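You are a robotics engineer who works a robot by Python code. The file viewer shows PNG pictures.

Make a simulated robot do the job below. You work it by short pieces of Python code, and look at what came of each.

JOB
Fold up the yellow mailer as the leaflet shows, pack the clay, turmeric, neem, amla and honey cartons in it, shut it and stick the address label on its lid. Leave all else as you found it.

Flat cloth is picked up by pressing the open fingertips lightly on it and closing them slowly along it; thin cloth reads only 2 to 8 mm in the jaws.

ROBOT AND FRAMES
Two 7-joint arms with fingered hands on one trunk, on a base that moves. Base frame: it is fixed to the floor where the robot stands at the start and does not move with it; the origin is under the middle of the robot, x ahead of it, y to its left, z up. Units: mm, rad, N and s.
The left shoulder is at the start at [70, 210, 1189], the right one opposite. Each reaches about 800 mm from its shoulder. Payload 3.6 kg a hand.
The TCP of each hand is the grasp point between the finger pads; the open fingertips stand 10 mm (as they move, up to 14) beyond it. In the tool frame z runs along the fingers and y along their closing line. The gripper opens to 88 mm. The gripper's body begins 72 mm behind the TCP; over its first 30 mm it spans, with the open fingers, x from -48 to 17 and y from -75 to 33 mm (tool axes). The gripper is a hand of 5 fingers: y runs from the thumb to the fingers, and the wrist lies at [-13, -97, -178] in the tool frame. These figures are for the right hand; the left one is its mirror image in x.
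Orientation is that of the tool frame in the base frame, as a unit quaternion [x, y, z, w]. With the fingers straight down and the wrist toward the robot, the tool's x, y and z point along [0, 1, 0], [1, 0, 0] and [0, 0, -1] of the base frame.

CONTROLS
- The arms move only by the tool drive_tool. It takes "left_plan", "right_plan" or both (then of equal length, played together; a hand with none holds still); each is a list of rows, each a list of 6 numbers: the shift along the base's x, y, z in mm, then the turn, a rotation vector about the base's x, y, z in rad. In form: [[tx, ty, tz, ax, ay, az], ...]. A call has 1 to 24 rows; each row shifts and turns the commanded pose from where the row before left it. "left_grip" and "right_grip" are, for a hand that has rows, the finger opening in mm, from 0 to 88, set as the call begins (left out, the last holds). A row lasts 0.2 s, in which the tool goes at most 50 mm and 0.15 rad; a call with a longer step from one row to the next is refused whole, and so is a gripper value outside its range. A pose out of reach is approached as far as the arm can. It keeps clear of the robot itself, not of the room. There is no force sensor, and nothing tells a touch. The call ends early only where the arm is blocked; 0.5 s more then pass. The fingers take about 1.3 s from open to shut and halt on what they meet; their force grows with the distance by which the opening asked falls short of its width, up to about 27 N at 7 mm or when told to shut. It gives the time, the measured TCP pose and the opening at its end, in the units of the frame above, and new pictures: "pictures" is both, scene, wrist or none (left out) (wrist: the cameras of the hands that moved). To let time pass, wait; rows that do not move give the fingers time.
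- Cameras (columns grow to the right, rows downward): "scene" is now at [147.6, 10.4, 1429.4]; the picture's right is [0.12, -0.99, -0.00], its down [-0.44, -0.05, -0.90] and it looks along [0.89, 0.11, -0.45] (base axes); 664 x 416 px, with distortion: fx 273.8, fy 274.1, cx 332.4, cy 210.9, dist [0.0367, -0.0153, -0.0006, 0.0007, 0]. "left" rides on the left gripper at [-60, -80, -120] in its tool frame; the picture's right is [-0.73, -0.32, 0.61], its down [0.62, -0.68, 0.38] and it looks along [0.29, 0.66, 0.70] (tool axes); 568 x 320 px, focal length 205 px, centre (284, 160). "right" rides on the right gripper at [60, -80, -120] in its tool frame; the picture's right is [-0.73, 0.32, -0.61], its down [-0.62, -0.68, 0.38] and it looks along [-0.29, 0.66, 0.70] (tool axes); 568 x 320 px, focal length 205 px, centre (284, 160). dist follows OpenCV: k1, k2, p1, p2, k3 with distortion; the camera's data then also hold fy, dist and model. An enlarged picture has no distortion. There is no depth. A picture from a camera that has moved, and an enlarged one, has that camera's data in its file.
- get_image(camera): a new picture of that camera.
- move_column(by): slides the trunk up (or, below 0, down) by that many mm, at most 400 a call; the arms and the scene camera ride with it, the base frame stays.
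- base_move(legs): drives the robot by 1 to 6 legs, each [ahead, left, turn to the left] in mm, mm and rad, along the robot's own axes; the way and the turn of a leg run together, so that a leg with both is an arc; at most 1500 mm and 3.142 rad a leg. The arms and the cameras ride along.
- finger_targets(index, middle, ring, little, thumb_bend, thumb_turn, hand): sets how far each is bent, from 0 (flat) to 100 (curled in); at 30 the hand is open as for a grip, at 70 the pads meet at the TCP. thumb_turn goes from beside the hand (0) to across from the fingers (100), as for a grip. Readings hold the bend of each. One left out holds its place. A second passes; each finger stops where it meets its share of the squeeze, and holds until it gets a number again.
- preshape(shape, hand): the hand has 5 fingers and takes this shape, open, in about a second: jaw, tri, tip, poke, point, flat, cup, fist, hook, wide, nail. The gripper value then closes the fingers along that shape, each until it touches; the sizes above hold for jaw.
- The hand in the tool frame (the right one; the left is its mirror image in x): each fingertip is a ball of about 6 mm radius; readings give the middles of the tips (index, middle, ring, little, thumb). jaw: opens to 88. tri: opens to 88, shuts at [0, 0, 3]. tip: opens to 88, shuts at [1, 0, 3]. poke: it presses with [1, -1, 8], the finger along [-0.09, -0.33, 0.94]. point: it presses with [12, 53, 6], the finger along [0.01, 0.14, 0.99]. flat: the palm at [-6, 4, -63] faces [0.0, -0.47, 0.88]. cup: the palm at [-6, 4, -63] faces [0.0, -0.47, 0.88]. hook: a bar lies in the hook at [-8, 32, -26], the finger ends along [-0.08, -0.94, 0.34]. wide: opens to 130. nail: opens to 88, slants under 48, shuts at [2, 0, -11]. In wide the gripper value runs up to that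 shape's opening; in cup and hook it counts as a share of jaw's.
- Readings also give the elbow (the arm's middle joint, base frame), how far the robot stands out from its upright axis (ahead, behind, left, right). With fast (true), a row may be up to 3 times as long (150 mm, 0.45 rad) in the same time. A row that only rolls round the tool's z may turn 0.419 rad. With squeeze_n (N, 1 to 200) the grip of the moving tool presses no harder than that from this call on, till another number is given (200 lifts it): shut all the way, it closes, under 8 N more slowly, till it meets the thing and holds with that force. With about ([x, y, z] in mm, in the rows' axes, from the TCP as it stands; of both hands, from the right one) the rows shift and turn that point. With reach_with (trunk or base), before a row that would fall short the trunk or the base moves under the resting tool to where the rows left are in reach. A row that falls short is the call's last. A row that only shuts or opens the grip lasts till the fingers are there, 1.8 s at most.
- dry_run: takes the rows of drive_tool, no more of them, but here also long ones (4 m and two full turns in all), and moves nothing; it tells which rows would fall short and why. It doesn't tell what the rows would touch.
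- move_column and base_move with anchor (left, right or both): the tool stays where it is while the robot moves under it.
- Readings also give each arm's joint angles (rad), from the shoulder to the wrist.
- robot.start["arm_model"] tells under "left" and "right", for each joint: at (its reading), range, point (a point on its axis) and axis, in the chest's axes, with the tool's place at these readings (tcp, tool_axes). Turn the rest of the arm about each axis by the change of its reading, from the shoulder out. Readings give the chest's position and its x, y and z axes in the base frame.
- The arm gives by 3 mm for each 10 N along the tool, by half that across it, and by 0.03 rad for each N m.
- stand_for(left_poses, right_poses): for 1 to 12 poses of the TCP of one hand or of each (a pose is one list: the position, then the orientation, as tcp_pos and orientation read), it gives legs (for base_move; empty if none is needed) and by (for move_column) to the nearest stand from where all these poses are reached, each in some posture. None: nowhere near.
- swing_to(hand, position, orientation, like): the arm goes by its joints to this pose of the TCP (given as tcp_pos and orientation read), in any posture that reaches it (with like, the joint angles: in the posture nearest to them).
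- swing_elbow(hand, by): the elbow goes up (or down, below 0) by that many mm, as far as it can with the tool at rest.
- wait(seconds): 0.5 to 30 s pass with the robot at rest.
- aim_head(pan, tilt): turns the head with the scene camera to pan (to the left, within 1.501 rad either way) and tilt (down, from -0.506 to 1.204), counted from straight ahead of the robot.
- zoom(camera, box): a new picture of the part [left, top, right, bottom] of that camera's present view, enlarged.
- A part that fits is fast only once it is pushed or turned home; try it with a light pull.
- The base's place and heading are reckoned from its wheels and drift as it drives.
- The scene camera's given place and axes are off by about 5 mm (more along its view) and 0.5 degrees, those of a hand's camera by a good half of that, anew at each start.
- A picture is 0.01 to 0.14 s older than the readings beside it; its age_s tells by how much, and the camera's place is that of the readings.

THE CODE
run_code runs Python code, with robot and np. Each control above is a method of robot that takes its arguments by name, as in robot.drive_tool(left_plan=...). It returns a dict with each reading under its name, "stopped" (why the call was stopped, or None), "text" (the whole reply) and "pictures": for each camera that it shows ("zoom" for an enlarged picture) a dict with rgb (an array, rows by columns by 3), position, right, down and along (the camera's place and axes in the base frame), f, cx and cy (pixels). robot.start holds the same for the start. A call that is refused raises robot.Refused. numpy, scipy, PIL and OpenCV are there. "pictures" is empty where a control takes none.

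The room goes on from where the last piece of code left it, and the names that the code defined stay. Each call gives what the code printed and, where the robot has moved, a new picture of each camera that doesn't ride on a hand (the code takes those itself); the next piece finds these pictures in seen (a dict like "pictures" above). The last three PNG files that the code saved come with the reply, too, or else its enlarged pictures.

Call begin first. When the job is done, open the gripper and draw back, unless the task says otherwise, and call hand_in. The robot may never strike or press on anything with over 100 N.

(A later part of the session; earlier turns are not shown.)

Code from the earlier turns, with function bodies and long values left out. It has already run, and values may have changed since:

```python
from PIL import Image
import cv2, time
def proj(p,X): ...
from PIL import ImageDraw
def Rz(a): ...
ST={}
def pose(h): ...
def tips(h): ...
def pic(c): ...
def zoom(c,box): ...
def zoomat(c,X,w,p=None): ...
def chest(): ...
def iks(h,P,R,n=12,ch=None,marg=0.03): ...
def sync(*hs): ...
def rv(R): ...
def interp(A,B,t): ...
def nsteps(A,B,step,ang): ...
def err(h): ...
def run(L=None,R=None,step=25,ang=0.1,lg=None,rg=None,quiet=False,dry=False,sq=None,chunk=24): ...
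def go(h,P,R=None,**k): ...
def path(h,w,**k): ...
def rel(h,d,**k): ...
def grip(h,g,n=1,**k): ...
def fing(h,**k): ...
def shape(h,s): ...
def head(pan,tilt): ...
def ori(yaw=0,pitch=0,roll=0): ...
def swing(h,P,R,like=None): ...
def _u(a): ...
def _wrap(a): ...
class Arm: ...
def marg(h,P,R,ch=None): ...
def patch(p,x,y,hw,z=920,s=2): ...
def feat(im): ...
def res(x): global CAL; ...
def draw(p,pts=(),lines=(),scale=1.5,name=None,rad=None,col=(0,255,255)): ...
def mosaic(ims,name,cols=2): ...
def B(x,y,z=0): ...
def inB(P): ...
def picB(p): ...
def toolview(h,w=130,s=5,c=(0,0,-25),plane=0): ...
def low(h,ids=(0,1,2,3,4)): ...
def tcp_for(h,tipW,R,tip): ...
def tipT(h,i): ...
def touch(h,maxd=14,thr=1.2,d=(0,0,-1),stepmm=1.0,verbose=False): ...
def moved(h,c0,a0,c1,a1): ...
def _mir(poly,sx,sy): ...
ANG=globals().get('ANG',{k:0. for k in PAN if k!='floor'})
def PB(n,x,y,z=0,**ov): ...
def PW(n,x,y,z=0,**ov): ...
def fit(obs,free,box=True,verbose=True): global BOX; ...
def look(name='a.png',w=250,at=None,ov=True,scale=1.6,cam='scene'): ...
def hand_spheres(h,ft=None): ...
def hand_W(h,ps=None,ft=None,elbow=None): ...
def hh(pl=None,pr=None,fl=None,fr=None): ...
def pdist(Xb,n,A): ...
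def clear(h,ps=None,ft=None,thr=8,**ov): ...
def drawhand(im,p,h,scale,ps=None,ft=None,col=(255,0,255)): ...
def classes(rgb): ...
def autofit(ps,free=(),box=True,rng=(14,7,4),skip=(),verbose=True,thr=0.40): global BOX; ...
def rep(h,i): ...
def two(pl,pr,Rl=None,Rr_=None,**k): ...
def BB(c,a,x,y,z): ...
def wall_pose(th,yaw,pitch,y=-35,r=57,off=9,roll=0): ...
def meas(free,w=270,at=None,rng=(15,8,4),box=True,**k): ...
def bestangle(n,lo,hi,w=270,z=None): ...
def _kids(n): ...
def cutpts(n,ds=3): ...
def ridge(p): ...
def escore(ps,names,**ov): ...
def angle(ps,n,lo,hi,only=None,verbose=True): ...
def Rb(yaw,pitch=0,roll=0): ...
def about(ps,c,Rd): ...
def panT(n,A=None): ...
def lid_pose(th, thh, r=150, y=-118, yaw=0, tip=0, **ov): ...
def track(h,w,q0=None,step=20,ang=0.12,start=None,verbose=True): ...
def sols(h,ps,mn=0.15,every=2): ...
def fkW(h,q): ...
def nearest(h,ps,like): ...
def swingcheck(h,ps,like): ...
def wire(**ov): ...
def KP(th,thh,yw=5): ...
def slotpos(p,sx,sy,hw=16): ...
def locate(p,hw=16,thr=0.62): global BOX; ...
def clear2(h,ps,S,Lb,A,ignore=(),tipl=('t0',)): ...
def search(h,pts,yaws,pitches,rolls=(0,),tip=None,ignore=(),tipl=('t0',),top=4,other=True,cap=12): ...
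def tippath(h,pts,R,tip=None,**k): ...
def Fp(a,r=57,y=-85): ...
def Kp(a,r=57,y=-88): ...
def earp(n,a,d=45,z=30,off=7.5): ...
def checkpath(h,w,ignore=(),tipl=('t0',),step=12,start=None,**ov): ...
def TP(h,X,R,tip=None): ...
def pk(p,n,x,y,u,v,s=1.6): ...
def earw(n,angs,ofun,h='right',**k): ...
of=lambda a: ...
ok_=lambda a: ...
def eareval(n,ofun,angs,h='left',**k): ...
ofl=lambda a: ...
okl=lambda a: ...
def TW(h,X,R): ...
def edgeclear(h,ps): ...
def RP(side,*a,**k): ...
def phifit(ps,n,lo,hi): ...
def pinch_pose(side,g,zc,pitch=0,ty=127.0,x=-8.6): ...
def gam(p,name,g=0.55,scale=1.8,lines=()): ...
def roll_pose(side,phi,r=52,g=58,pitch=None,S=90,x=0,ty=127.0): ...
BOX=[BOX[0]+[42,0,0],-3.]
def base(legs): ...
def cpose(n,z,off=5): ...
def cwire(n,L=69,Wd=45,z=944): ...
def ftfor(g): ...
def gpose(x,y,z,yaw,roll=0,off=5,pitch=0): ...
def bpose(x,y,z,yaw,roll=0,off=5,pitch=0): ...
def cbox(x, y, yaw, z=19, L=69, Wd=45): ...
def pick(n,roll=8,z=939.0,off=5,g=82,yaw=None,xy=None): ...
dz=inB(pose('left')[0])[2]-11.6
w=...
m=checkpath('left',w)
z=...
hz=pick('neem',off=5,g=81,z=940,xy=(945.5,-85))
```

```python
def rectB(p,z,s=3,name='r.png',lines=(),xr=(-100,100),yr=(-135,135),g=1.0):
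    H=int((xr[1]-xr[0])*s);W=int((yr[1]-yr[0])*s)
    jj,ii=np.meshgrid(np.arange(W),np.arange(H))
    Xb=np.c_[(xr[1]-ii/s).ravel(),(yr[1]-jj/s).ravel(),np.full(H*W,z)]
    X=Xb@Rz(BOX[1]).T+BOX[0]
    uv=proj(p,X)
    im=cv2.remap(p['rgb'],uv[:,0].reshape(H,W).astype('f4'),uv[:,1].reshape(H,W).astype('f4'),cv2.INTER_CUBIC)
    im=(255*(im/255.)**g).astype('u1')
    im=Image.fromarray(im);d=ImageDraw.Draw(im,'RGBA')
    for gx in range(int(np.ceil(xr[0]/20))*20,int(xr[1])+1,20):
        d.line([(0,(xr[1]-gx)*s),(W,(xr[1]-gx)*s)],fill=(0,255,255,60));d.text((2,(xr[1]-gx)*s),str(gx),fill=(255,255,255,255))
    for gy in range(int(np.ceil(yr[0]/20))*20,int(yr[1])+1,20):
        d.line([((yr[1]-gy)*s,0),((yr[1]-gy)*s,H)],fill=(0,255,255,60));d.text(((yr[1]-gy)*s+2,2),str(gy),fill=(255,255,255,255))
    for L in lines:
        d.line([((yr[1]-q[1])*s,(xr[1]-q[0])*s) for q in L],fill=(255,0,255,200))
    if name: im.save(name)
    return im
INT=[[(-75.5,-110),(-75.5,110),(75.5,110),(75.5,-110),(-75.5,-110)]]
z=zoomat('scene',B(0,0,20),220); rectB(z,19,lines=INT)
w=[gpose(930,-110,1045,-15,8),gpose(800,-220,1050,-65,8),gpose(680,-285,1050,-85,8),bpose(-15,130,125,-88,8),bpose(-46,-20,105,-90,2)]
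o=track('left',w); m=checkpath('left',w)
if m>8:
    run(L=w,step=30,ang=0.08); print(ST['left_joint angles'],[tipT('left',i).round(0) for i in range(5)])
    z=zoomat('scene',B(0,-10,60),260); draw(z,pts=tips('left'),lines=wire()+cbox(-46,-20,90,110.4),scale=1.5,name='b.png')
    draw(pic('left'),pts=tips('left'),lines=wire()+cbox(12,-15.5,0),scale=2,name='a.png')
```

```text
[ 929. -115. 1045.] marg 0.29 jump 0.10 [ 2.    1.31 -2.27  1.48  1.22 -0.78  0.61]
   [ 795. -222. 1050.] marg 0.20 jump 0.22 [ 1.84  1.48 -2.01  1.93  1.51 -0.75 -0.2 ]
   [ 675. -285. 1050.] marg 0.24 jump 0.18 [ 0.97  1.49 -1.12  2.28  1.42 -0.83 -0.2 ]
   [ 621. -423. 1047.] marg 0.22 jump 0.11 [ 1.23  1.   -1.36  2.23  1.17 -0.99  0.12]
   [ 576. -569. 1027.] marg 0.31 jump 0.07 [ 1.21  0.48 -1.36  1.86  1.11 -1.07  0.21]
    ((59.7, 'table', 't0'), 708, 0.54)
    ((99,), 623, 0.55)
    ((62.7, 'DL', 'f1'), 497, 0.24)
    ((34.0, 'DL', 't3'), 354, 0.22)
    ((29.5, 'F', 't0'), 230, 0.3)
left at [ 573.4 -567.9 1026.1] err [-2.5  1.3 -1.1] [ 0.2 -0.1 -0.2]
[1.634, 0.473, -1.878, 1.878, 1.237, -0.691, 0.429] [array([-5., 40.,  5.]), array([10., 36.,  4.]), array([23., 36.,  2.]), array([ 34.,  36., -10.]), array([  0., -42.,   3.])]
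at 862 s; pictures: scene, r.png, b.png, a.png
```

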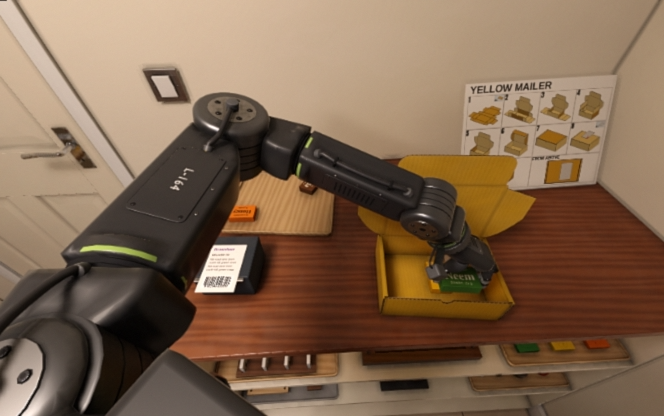

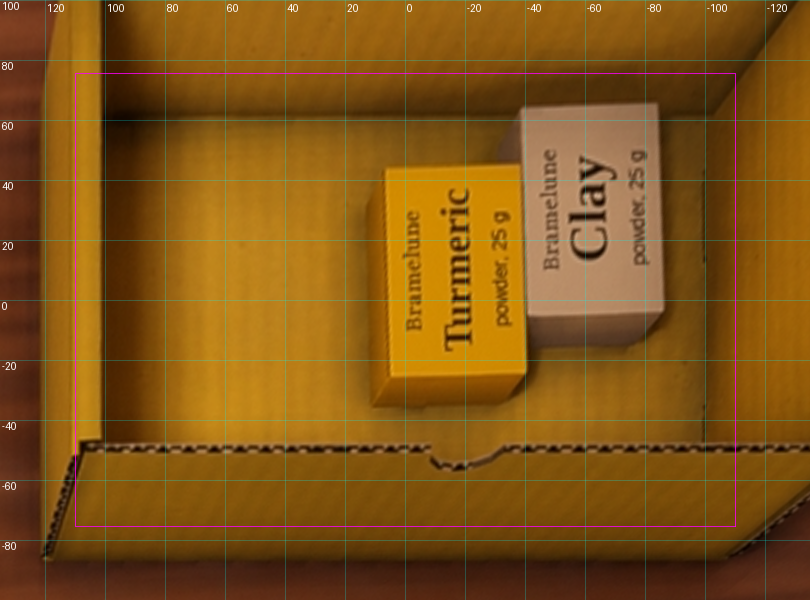

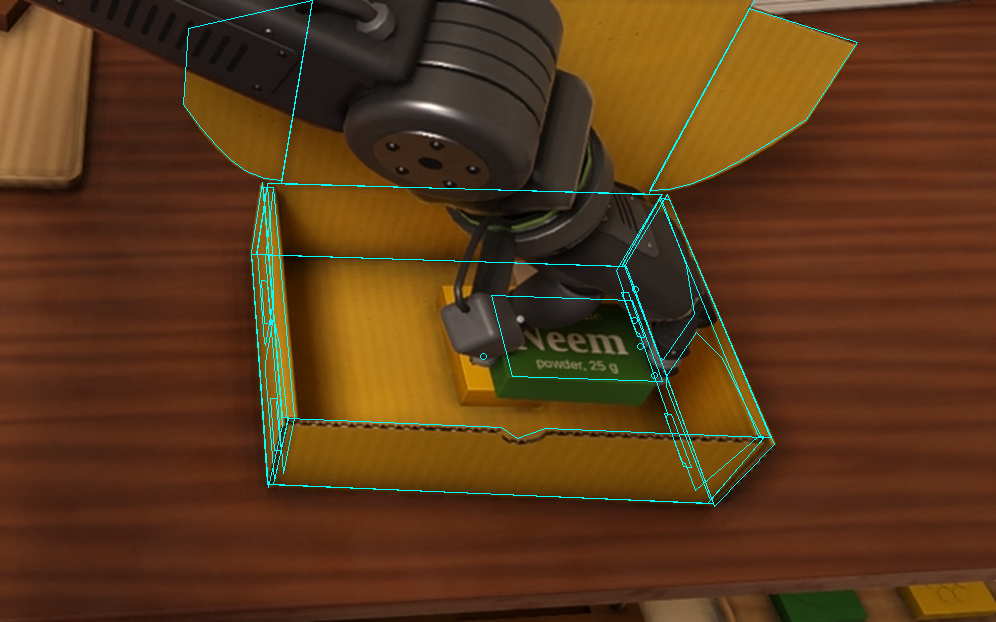

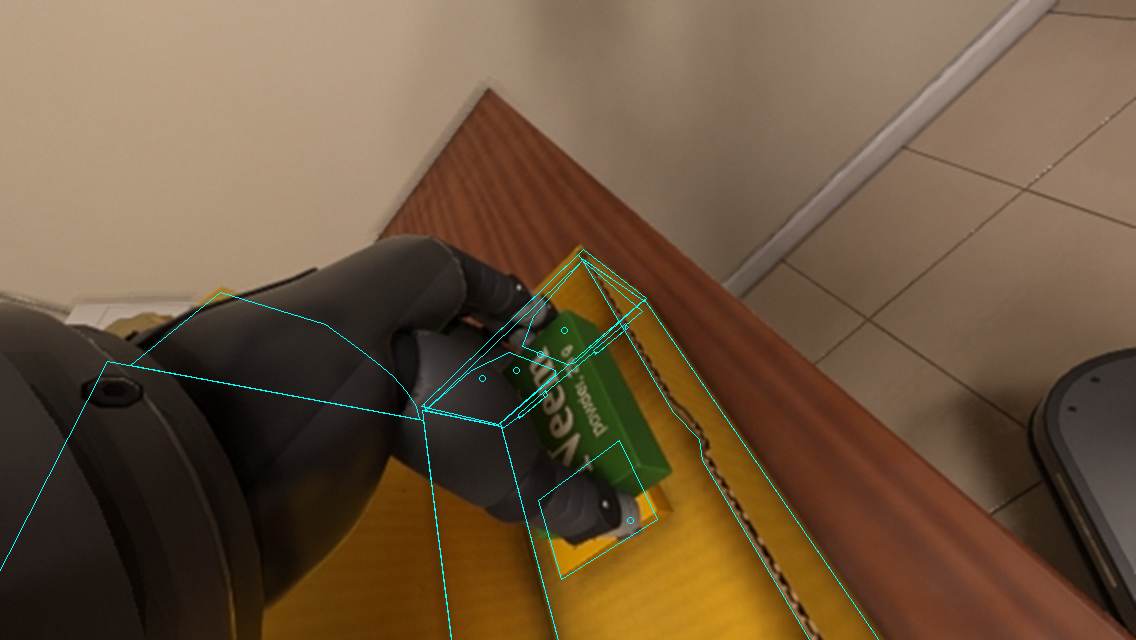

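```python
def settle(h,ps,step=10):
    run(**{h[0].upper():[ps]},step=step,quiet=True)
    e=pose(h)[0]-ps[0]
    return e
run(L=[bpose(-42,-20,70,-90,0),bpose(-43,-20,44,-90,0),bpose(-47.5,-20,41,-90,0)],step=14)
print(inB(pose('left')[0])+[5,0,0],clear('left',thr=10))
z=zoomat('scene',B(-30,-20,30),200); draw(z,pts=tips('left'),lines=wire(),scale=1.5,name='b.png')
draw(pic('left'),pts=tips('left'),lines=wire()+cbox(10,-17,0),scale=2,name='a.png')
```

```text
left at [ 571.6 -568.4  962.6] err [-2.8  0.7 -0.6] [ 0.   0.  -0.2]
[-50.35  -19.581  40.4  ] {'F': (5.0, 'f0')}
at 864 s; pictures: scene, b.png, a.png
```

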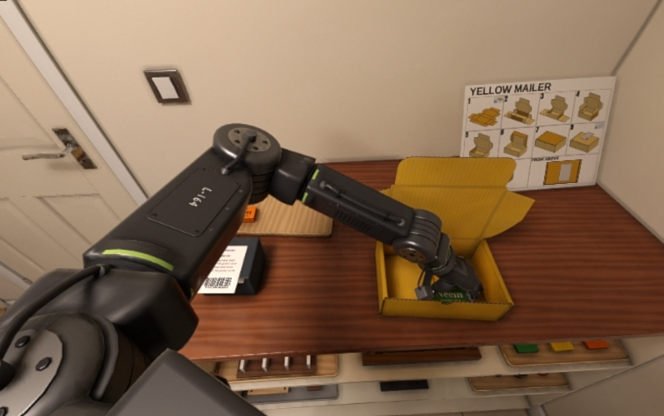

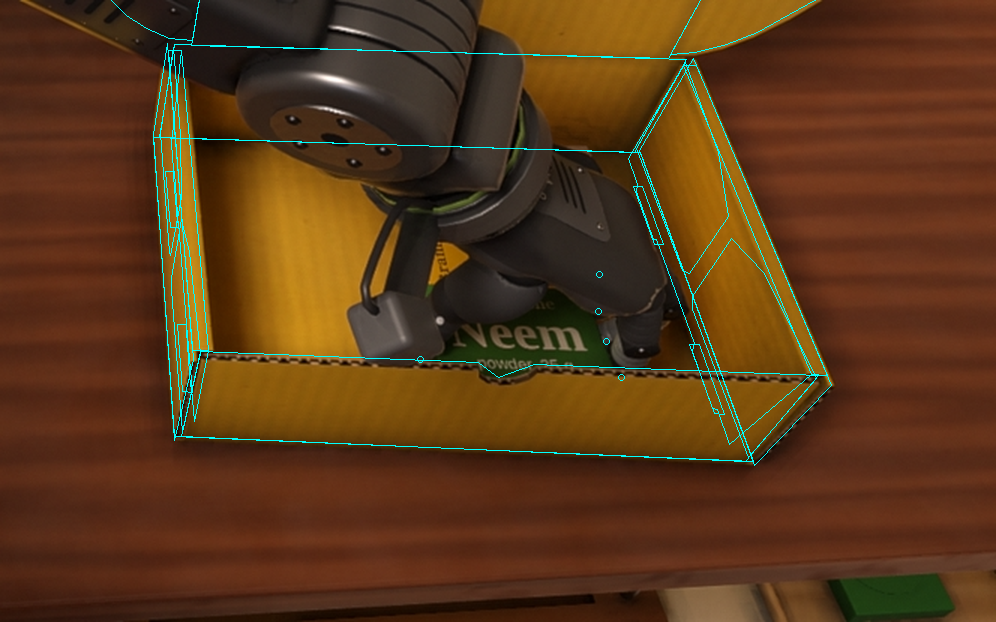

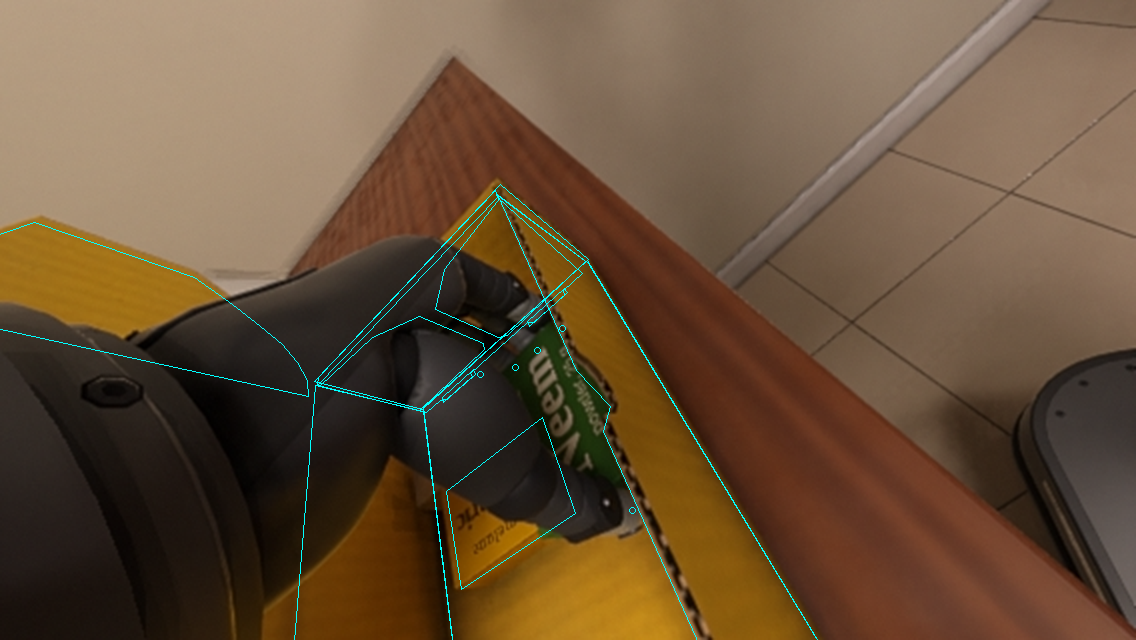

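```python
run(L=[bpose(-47.5,-20,21,-90,0)],step=6); print(inB(pose('left')[0])+[5,0,0])
run(L=[bpose(-38,-20,20,-90,4),bpose(-23,-20,18,-90,8)],step=5,ang=0.03); print(inB(pose('left')[0])+[5,0,0])
z=zoomat('scene',B(-10,-20,30),220); draw(z,pts=tips('left'),lines=wire(),scale=1.5,name='b.png')
draw(pic('left'),pts=tips('left'),lines=wire()+cbox(32,-17,0),scale=2,name='a.png')
```

```text
left at [ 572.2 -568.1  943.7] err [-2.2  0.9  0.5] [ 0.   0.  -0.1]
[-49.773 -19.303  21.5  ]
left at [ 597.2 -570.7  940.6] err [-1.6  0.7  0.4] [-0.2  0.2 -0.3]
[-24.663 -19.415  18.4  ]
at 868 s; pictures: scene, b.png, a.png
```

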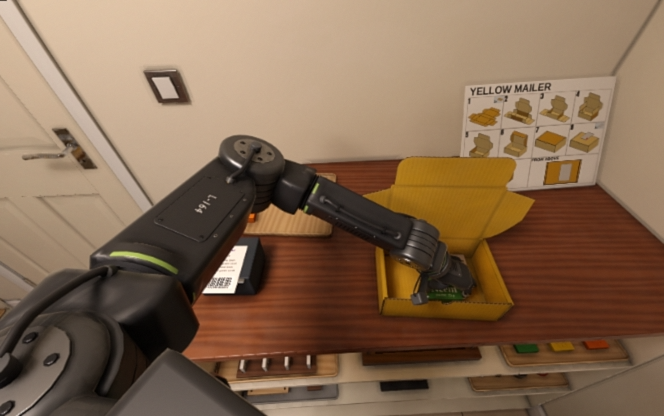

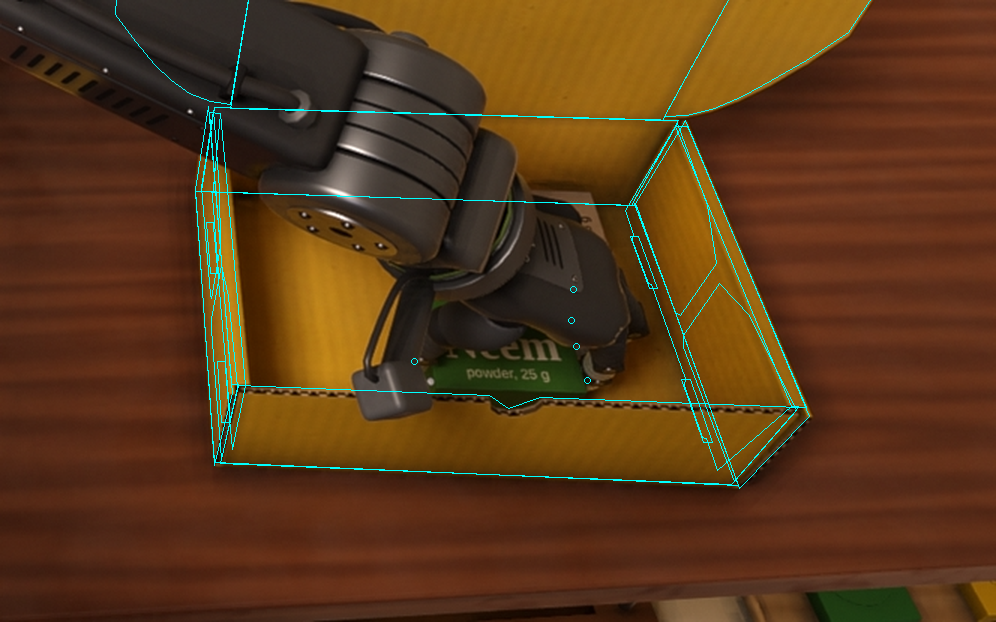

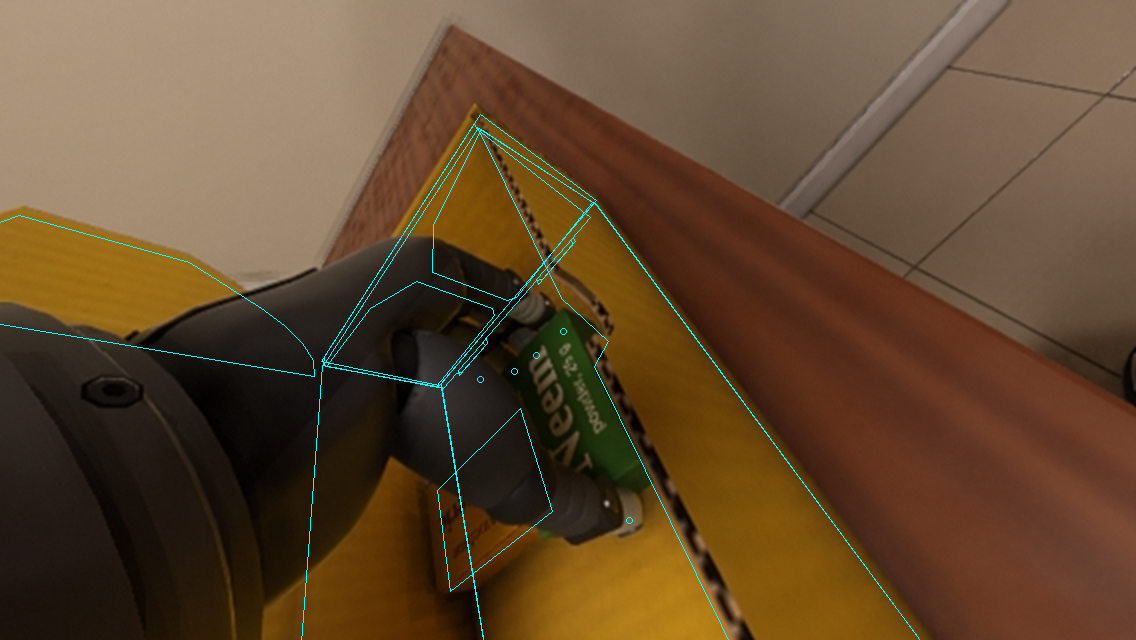

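```python
run(L=[bpose(-26,-21,18,-90,8),bpose(-26,-44,17,-90,8)],step=8,quiet=True)
run(L=[bpose(-26,-44,13.3,-90,8)],step=5); print(inB(pose('left')[0])+[5,0,0],clear('left',thr=12))
grip('left',77); print(ST['left_grip_width'],clear('left',thr=12))
run(L=[bpose(-26,-43,45,-90,8),bpose(-20,-35,120,-90,8)],step=15)
w=[bpose(-5,130,125,-88,8),gpose(680,-285,1050,-85,8),gpose(820,-250,1050,-60,8),gpose(940,-265,1035,-35,8),gpose(977.5,-281,995,-29.5,8)]
o=track('left',w); m=checkpath('left',w)
if m>8:
    run(L=w,step=30,ang=0.08,lg=84); print(ST['left_joint angles'])
    z=zoomat('scene',B(30,0,90),400); autofit(z,['K'],rng=(25,12,6,4),skip=('FL','FR','KR','KL'))
    rectB(zoomat('scene',B(0,0,20),220),19,lines=INT)
    draw(pic('left'),pts=tips('left'),lines=cwire('amla'),scale=2,name='a.png')
    z2=zoomat('scene',np.array([977,-281,960.]),160); draw(z2,pts=tips('left'),lines=cwire('amla'),scale=1.5,name='b.png')
```

```text
left at [ 591.2 -594.9  936.5] err [-2.3  0.1  1. ] [-0.2  0.2 -0.3]
[-28.276 -44.132  14.3  ] {'floor': (2.6, 't0'), 'IR': (9.6, 'f1'), 'table': (4.1, 't0')}
left at [ 592.6 -594.8  935.3] err [-0.9  0.2 -0.2] [-0.2  0.2 -0.3]
76.2 {'floor': (2.6, 't0'), 'IR': (9.0, 'f1'), 'table': (4.1, 't0')}
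left at [ 599.6 -585.3 1042.1] err [-0.7  1.4 -0.1] [-0.2  0.2 -0.3]
   [ 631. -424. 1047.] marg 0.31 jump 0.06 [ 1.97  0.91 -2.22  2.2   1.25 -0.56  0.29]
   [ 675. -285. 1050.] marg 0.24 jump 0.22 [ 1.77  1.49 -1.95  2.27  1.45 -0.77 -0.2 ]
   [ 816. -252. 1050.] marg 0.29 jump 0.06 [ 1.83  1.36 -2.01  1.86  1.42 -0.73  0.01]
   [ 937. -269. 1035.] marg 0.61 jump 0.09 [ 1.59  1.04 -1.81  1.35  1.28 -0.78  0.36]
   [ 975. -285.  995.] marg 0.65 jump 0.11 [ 1.47  0.85 -1.75  1.05  1.28 -0.72  0.36]
    ((43.5, 'PL', 't4'), 248, 0.31)
    ((28.6, 'DL', 't3'), 373, 0.24)
    ((57.0, 'DL', 'f1'), 508, 0.27)
    ((99,), 600, 0.63)
    ((62.4, 'table', 't0'), 622, 0.67)
left at [ 972.2 -283.5  994.2] err [-2.8  1.8 -0.8] [ 0.2  0.1 -0.1]
[1.543, 0.853, -1.925, 1.072, 1.34, -0.651, 0.41]
BOX [ 628.  -553.9  922.2] -5.45 {'K': 88.9} n 275 med 0.34
at 879 s; pictures: scene, r.png, a.png, b.png
```

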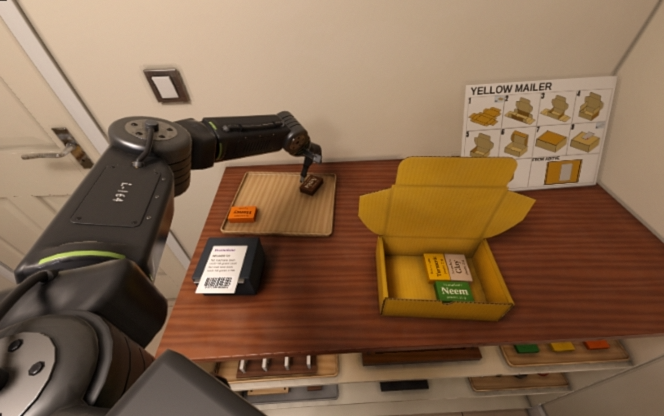

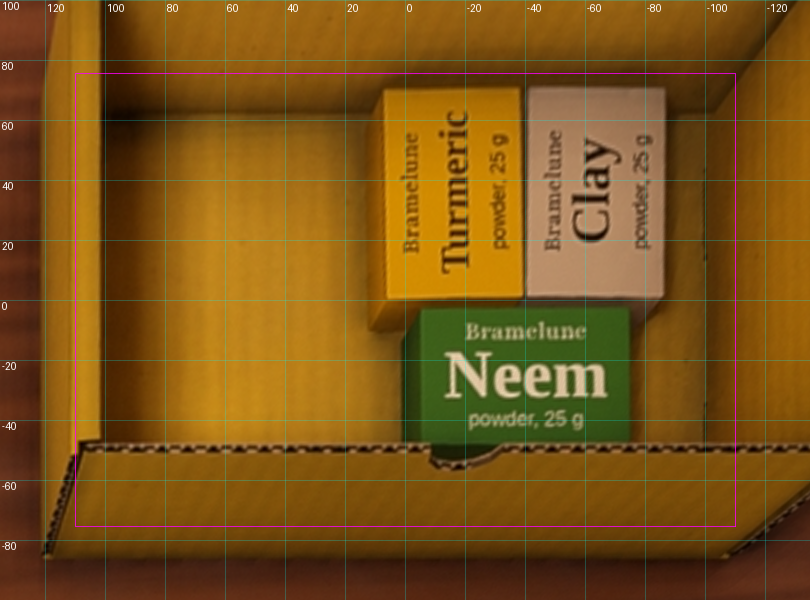

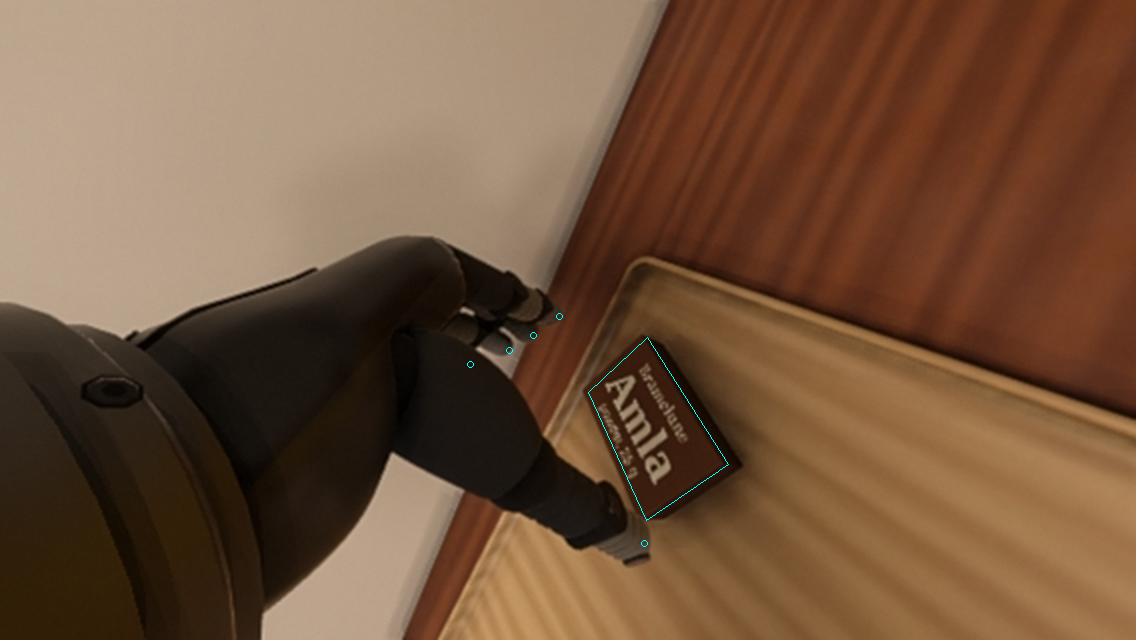

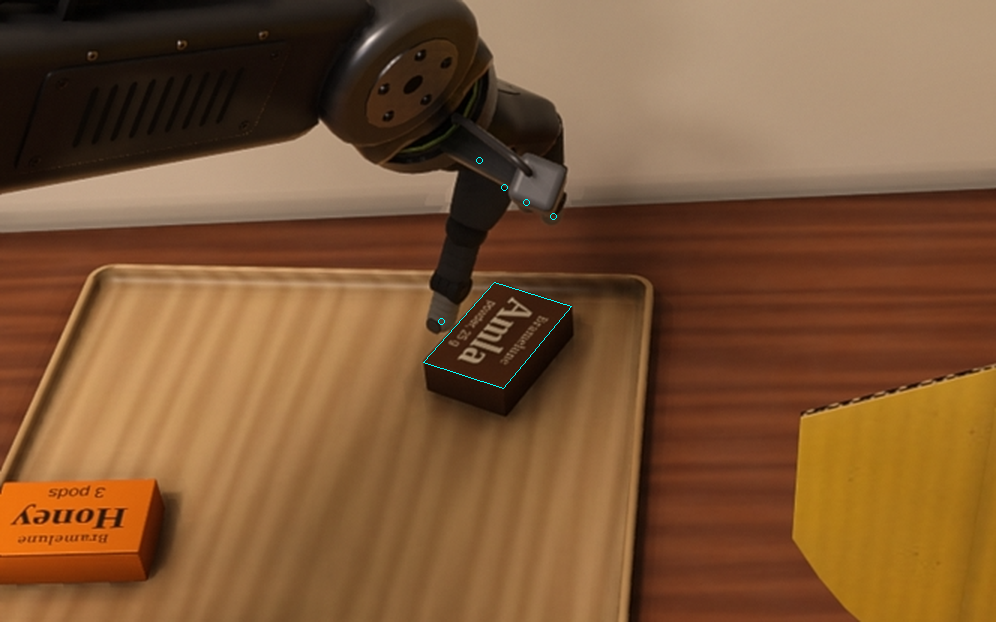

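```python
hz=pick('amla',off=5,g=82,z=940); print(hz)
w=[gpose(940,-265,1040,-35,8),gpose(820,-250,1050,-62,8),gpose(680,-285,1050,-85,8),bpose(-12,130,125,-88,8),bpose(-25,49,105,-90,8)]
o=track('left',w); m=checkpath('left',w)
print(clear('left',bpose(-25,49,14,-90,8),ft=ftfor(77),thr=14))
if m>8 and 60<ST['left_grip_width']<78:
    run(L=w,step=30,ang=0.08); print(ST['left_joint angles'],[tipT('left',i).round(0) for i in range(5)])
    z=zoomat('scene',B(0,-10,60),260); draw(z,pts=tips('left'),lines=wire()+cbox(-26,52,90,110.4),scale=1.5,name='c.png')
```

```text
left at [ 973.9 -285.   938.7] err [-2.   1.1 -1.3] [ 0.2 -0.2 -0.2]
left at [ 973.7 -285.   938.8] err [-2.2  1.1 -1.2] [ 0.2 -0.2 -0.2]
width 63.6 [array([-5., 40.,  3.]), array([10., 42.,  3.]), array([23., 40., -0.]), array([ 36.,  36., -11.]), array([  0., -38.,   2.])]
left at [ 974.6 -285.1  979.3] err [-1.3  1.  -0.7] [ 0.3 -0.1 -0.3]
13.799999999999955
   [ 937. -269. 1040.] marg 0.64 jump 0.09 [ 1.66  1.02 -1.92  1.34  1.31 -0.73  0.38]
   [ 816. -252. 1050.] marg 0.34 jump 0.09 [ 1.99  1.33 -2.23  1.84  1.48 -0.65 -0.04]
   [ 675. -285. 1050.] marg 0.17 jump 0.06 [ 2.16  1.45 -2.39  2.27  1.44 -0.69 -0.18]
   [ 623. -423. 1047.] marg 0.14 jump 0.15 [ 1.76  0.97 -2.    2.22  1.18 -0.68  0.27]
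   [ 603. -502. 1027.] marg 0.32 jump 0.05 [ 1.56  0.71 -1.82  2.05  1.09 -0.76  0.37]
    ((58.1, 'table', 't0'), 620, 0.66)
    ((99,), 601, 0.64)
    ((56.6, 'DL', 'f1'), 495, 0.25)
    ((31.8, 'DL', 't3'), 354, 0.24)
    ((30.2, 'IL', 't4'), 286, 0.31)
{'floor': (5.2, 't0'), 'FL': (12.8, 'thumb'), 'IL': (8.3, 'thumb'), 'table': (6.7, 't0')}
left at [ 601.8 -502.2 1026.1] err [-1.   0.1 -1.1] [0.  0.1 0.2]
[1.592, 0.707, -1.859, 2.065, 1.072, -0.742, 0.403] [array([-5., 40.,  3.]), array([ 9., 39.,  3.]), array([22., 40., -0.]), array([ 36.,  36., -11.]), array([  0., -38.,   2.])]
at 890 s; pictures: scene, a.png, b.png, c.png
```

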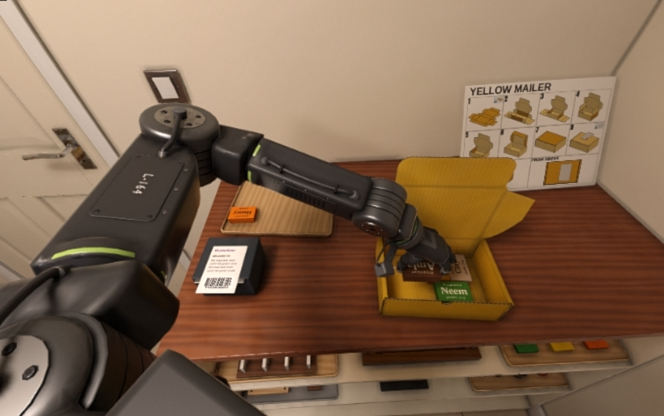

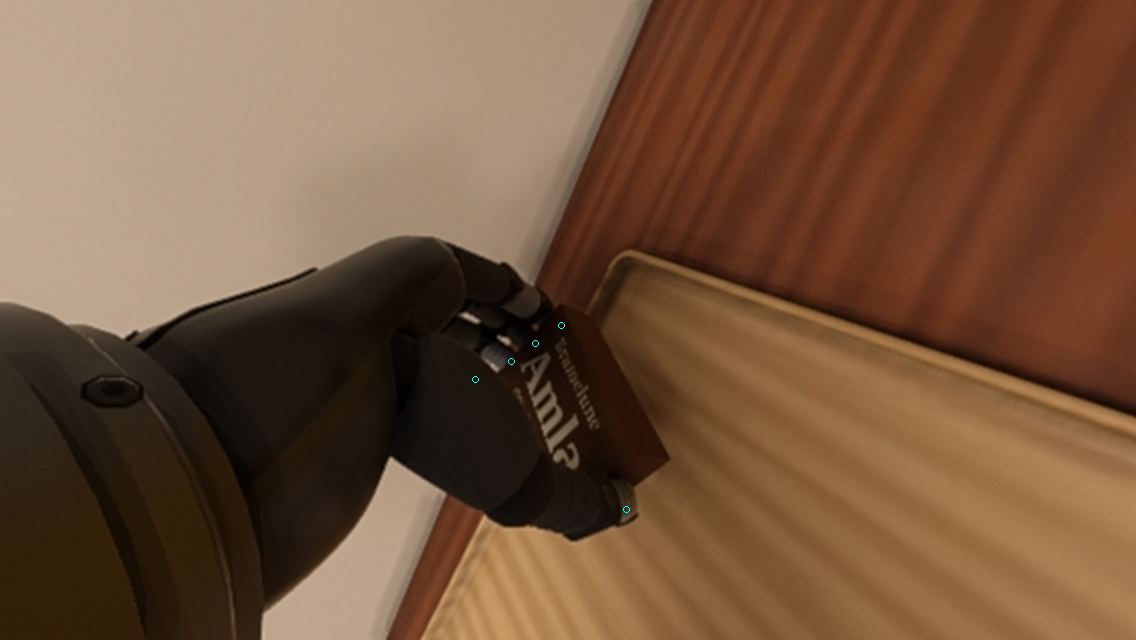

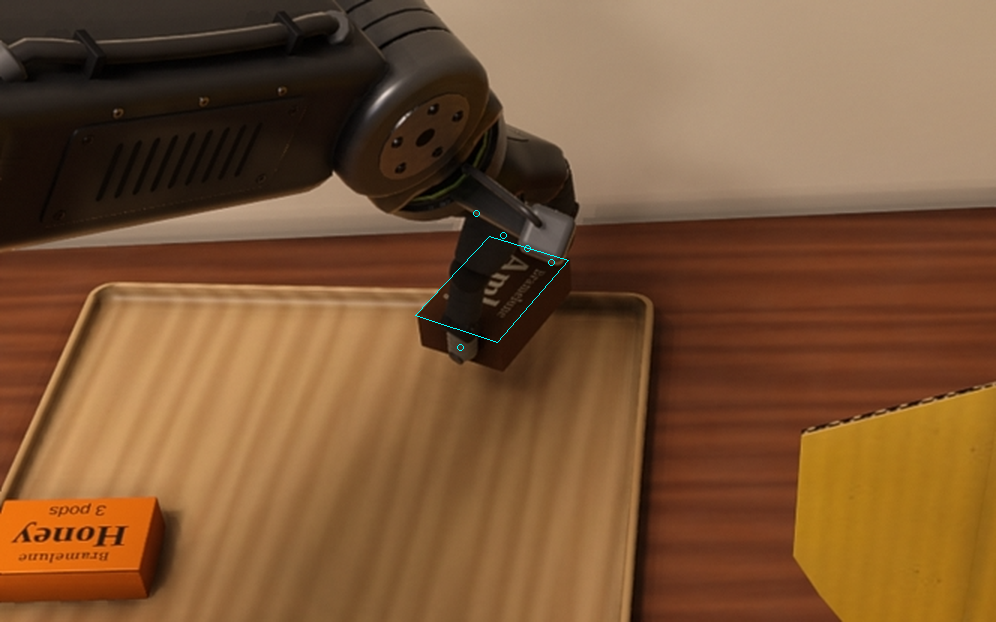

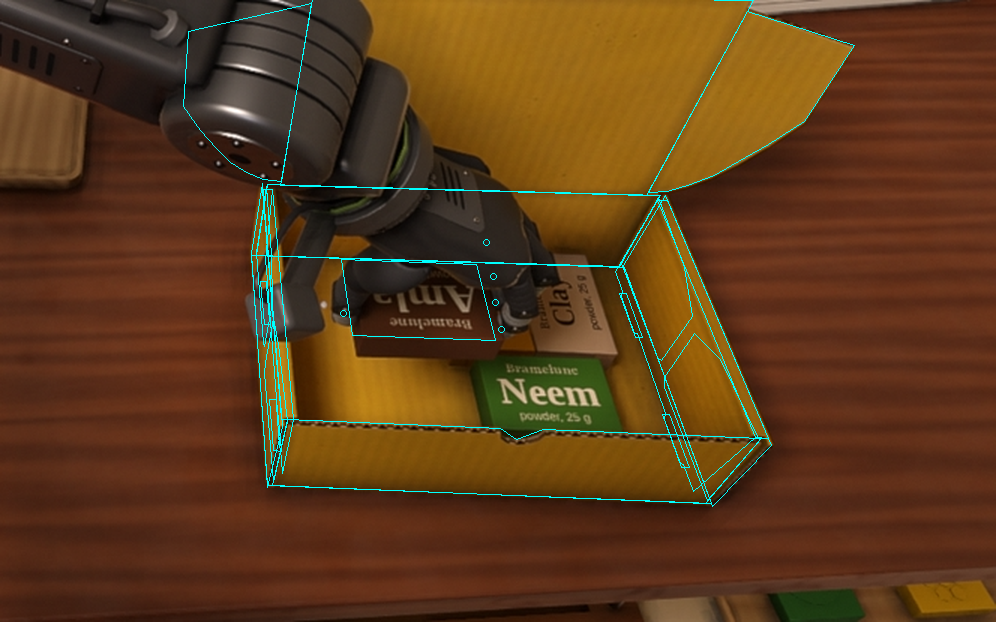

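```python
run(L=[bpose(-26,51,32,-90,8)],step=16,quiet=True); run(L=[bpose(-26,51,13.5,-90,8)],step=6); print(inB(pose('left')[0])+[5,0,0],clear('left',thr=12))
grip('left',75); print(ST['left_grip_width'],clear('left',thr=12))
run(L=[bpose(-26,51,45,-90,8),bpose(-20,55,120,-90,8)],step=15)
w=[bpose(-5,140,128,-88,8),gpose(680,-285,1055,-85,8),gpose(790,-200,1060,-55,8),gpose(850,-110,1050,-15,8),gpose(862,-90,995,-1.5,8,off=7)]
o=track('left',w); m=checkpath('left',w)
if m>8:
    run(L=w,step=30,ang=0.08,lg=64); print(ST['left_joint angles'])
    z=zoomat('scene',B(30,0,90),400); autofit(z,['K'],rng=(25,12,6,4),skip=('FL','FR','KR','KL'))
    rectB(zoomat('scene',B(0,0,20),220),19,lines=INT)
    draw(pic('left'),pts=tips('left'),lines=cwire('honey'),scale=2,name='a.png')
    z2=zoomat('scene',np.array([862,-90,960.]),160); draw(z2,pts=tips('left'),lines=cwire('honey'),scale=1.5,name='b.png')
```

```text
left at [ 600.5 -500.   937.4] err [-1.5  0.2  1.7] [0.  0.1 0.2]
[-27.489  51.076  15.2  ] {'floor': (5.4, 't0'), 'IL': (11.4, 'thumb'), 'table': (6.9, 't0')}
left at [ 600.2 -500.3  935.9] err [-1.8 -0.1  0.2] [0.  0.1 0.2]
73.4 {'floor': (4.1, 't0'), 'FL': (10.4, 'thumb'), 'IL': (5.9, 'thumb'), 'table': (5.6, 't0')}
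left at [ 606.9 -496.3 1040.4] err [-1.4  0.5 -1.8] [-0.1  0.2  0.2]
   [ 631. -414. 1050.] marg 0.30 jump 0.05 [ 1.82  1.   -2.04  2.22  1.25 -0.67  0.21]
   [ 675. -285. 1055.] marg 0.23 jump 0.21 [ 1.77  1.49 -1.95  2.27  1.45 -0.77 -0.2 ]
   [ 786. -203. 1060.] marg 0.04 jump 1.81 [-0.05  1.49 -0.02  2.02  1.3  -0.9   0.04]
   [ 849. -115. 1050.] marg 0.29 jump 0.12 [-0.03  1.41  0.    1.87  0.93 -1.12  0.63]
   [862. -97. 995.] marg 0.29 jump 0.12 [ 0.2   1.35 -0.36  1.77  0.75 -1.13  0.9 ]
    ((40.6, 'PL', 't4'), 302, 0.3)
    ((27.9, 'DL', 't3'), 377, 0.23)
    ((62.4, 'DL', 'f1'), 508, 0.26)
    ((99,), 620, 0.5)
    ((64.7, 'table', 't0'), 663, 0.47)
left at [860.5 -95.9 994.6] err [-1.3  1.1 -0.4] [-0.2  0.2 -0.1]
[1.51, 1.492, -1.826, 1.784, 0.833, -0.976, 1.066]
BOX [ 627.9 -554.   922.2] -5.45 {'K': 89.0} n 276 med 0.35
at 903 s; pictures: scene, r.png, a.png, b.png
```

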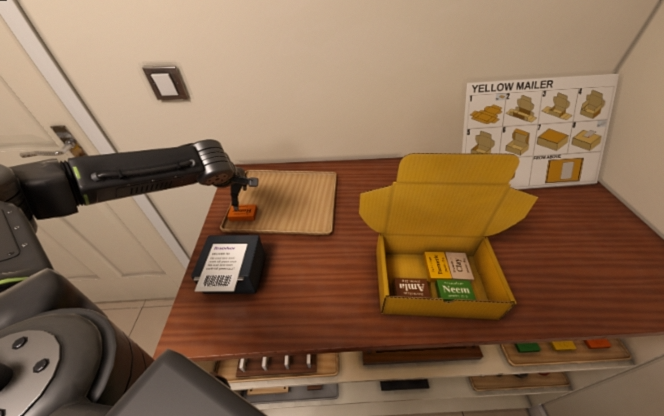

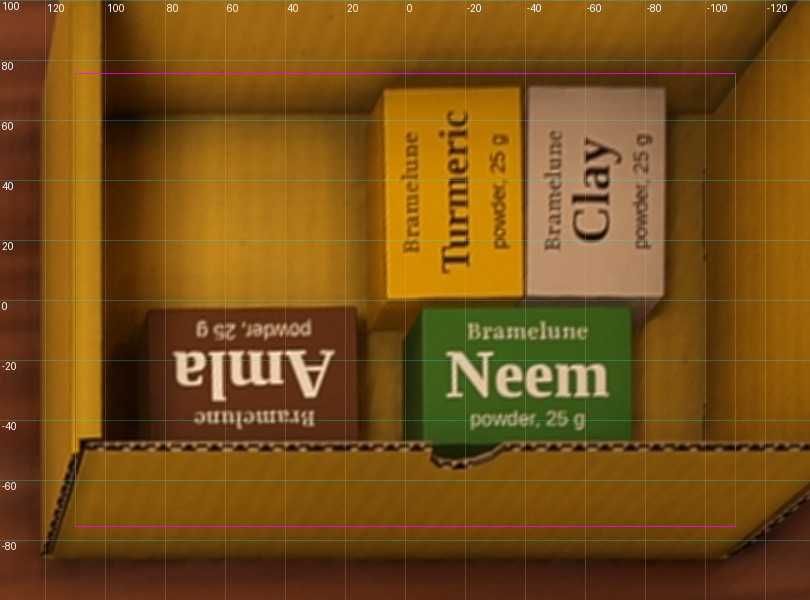

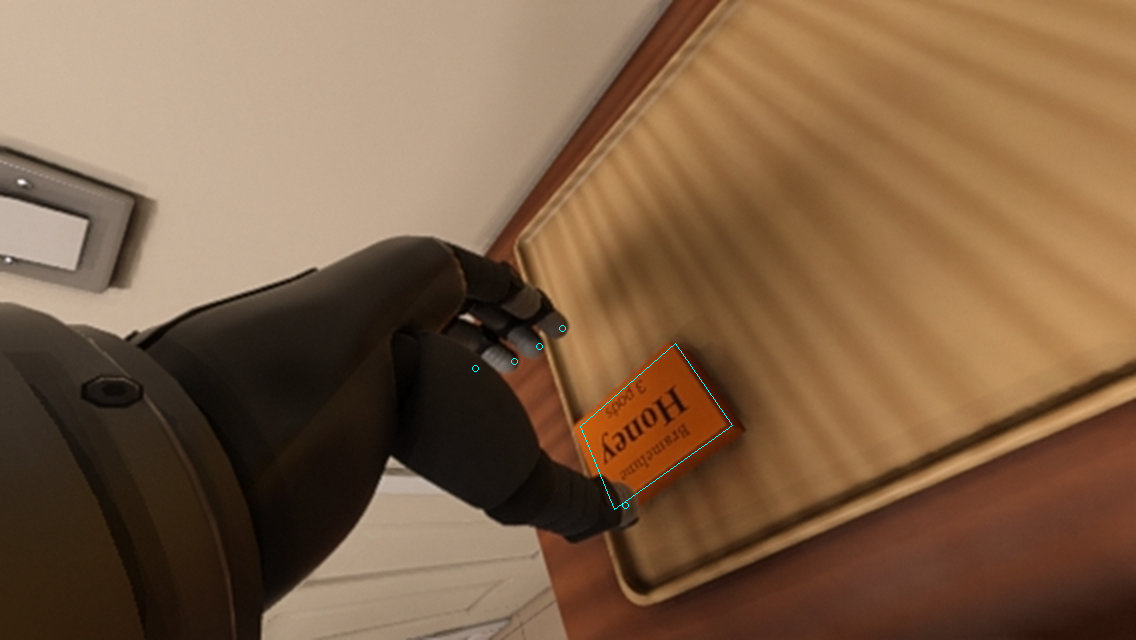

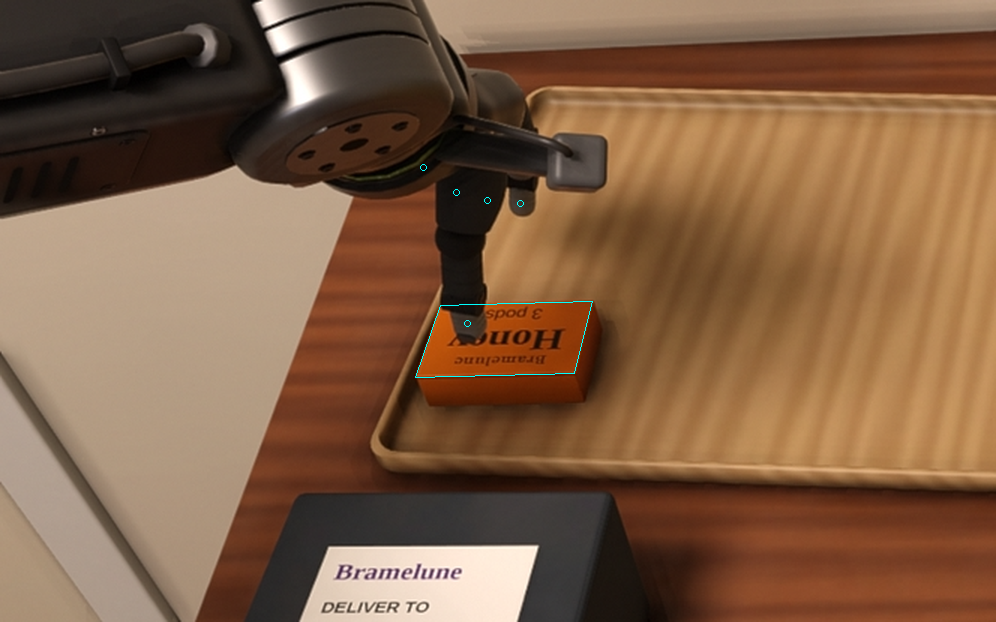

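```python
hz=pick('honey',off=7,g=62,z=940); print(hz)
w=[gpose(850,-110,1055,-15,8),gpose(790,-200,1060,-58,8),gpose(680,-285,1055,-85,8),bpose(-8,135,128,-88,8),bpose(15,58,115,-90,8),bpose(35,56,100,-90,8,off=7)]
o=track('left',w); m=checkpath('left',w)
print(clear('left',bpose(36,56,14,-90,8,off=7),ft=ftfor(54),thr=16))
if m>5 and 35<ST['left_grip_width']<55:
    run(L=w,step=30,ang=0.08); print(ST['left_joint angles'],[tipT('left',i).round(0) for i in range(5)])
    z=zoomat('scene',B(0,-10,60),260); draw(z,pts=tips('left'),lines=wire()+cbox(35,56,0,105.4),scale=1.5,name='c.png')
    draw(pic('left'),pts=tips('left'),lines=wire()+cbox(35,56,0,105.4),scale=2,name='a.png')
```

```text
left at [859.8 -95.5 941.1] err [-2.9  2.1  1.1] [-0.  0. -0.]
left at [859.7 -95.6 941. ] err [-3.   1.9  1. ] [-0.  0. -0.]
width 41.5 [array([-5., 27.,  3.]), array([ 9., 27.,  3.]), array([24., 27., -0.]), array([ 35.,  24., -10.]), array([ -1., -27.,   2.])]
left at [861.  -96.7 979.9] err [-1.8  0.9 -0.1] [-0.2  0.1 -0.1]
16.0
   [ 849. -115. 1055.] marg 0.20 jump 1.02 [ 2.23  1.56 -2.37  1.87  1.01 -1.    0.73]
   [ 786. -203. 1060.] marg 0.45 jump 1.92 [-0.2   1.67  0.02  2.    1.44 -0.71 -0.01]
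   [ 675. -285. 1055.] marg 0.24 jump 0.06 [-0.44  1.92  0.13  2.27  1.56 -0.45 -0.16]
   [ 628. -419. 1050.] marg 0.20 jump 0.11 [-0.95  2.35  0.66  2.22  1.2  -0.38  0.44]
   [ 643. -497. 1037.] marg 0.00 jump 0.08 [-1.13  2.57  0.82  1.96  1.36 -0.37  0.33]
   [ 661. -501. 1022.] marg 0.28 jump 2.16 [ 1.02  0.69 -1.11  1.88  1.12 -1.11 -0.11]
    ((60.4, 'table', 't4'), 660, 0.47)
    ((99,), 622, 0.51)
    ((67.1, 'DL', 'f2'), 498, 0.24)
    ((35.7, 'DL', 'f3'), 363, 0.23)
    ((29.2, 'lid', 't3'), 323, 0.33)
    ((10.9, 'lid', 't3'), 330, 0.6)
{'floor': (4.9, 't0'), 'K': (8.3, 't3'), 'lid': (10.2, 'palm'), 'KL': (14.8, 'thumb'), 'PL': (13.2, 'thumbbase'), 'IL': (10.3, 'thumb'), 'table': (6.4, 't0')}
left at [ 658.7 -499.1 1021.6] err [-2.4  1.8 -0.6] [0.1 0.3 0.1]
[1.492, 0.759, -1.724, 1.902, 1.26, -0.754, 0.079] [array([-5., 27.,  3.]), array([ 9., 25.,  3.]), array([24., 26., -0.]), array([ 35.,  22., -10.]), array([ -1., -28.,   2.])]
at 915 s; pictures: scene, b.png, c.png, a.png
```

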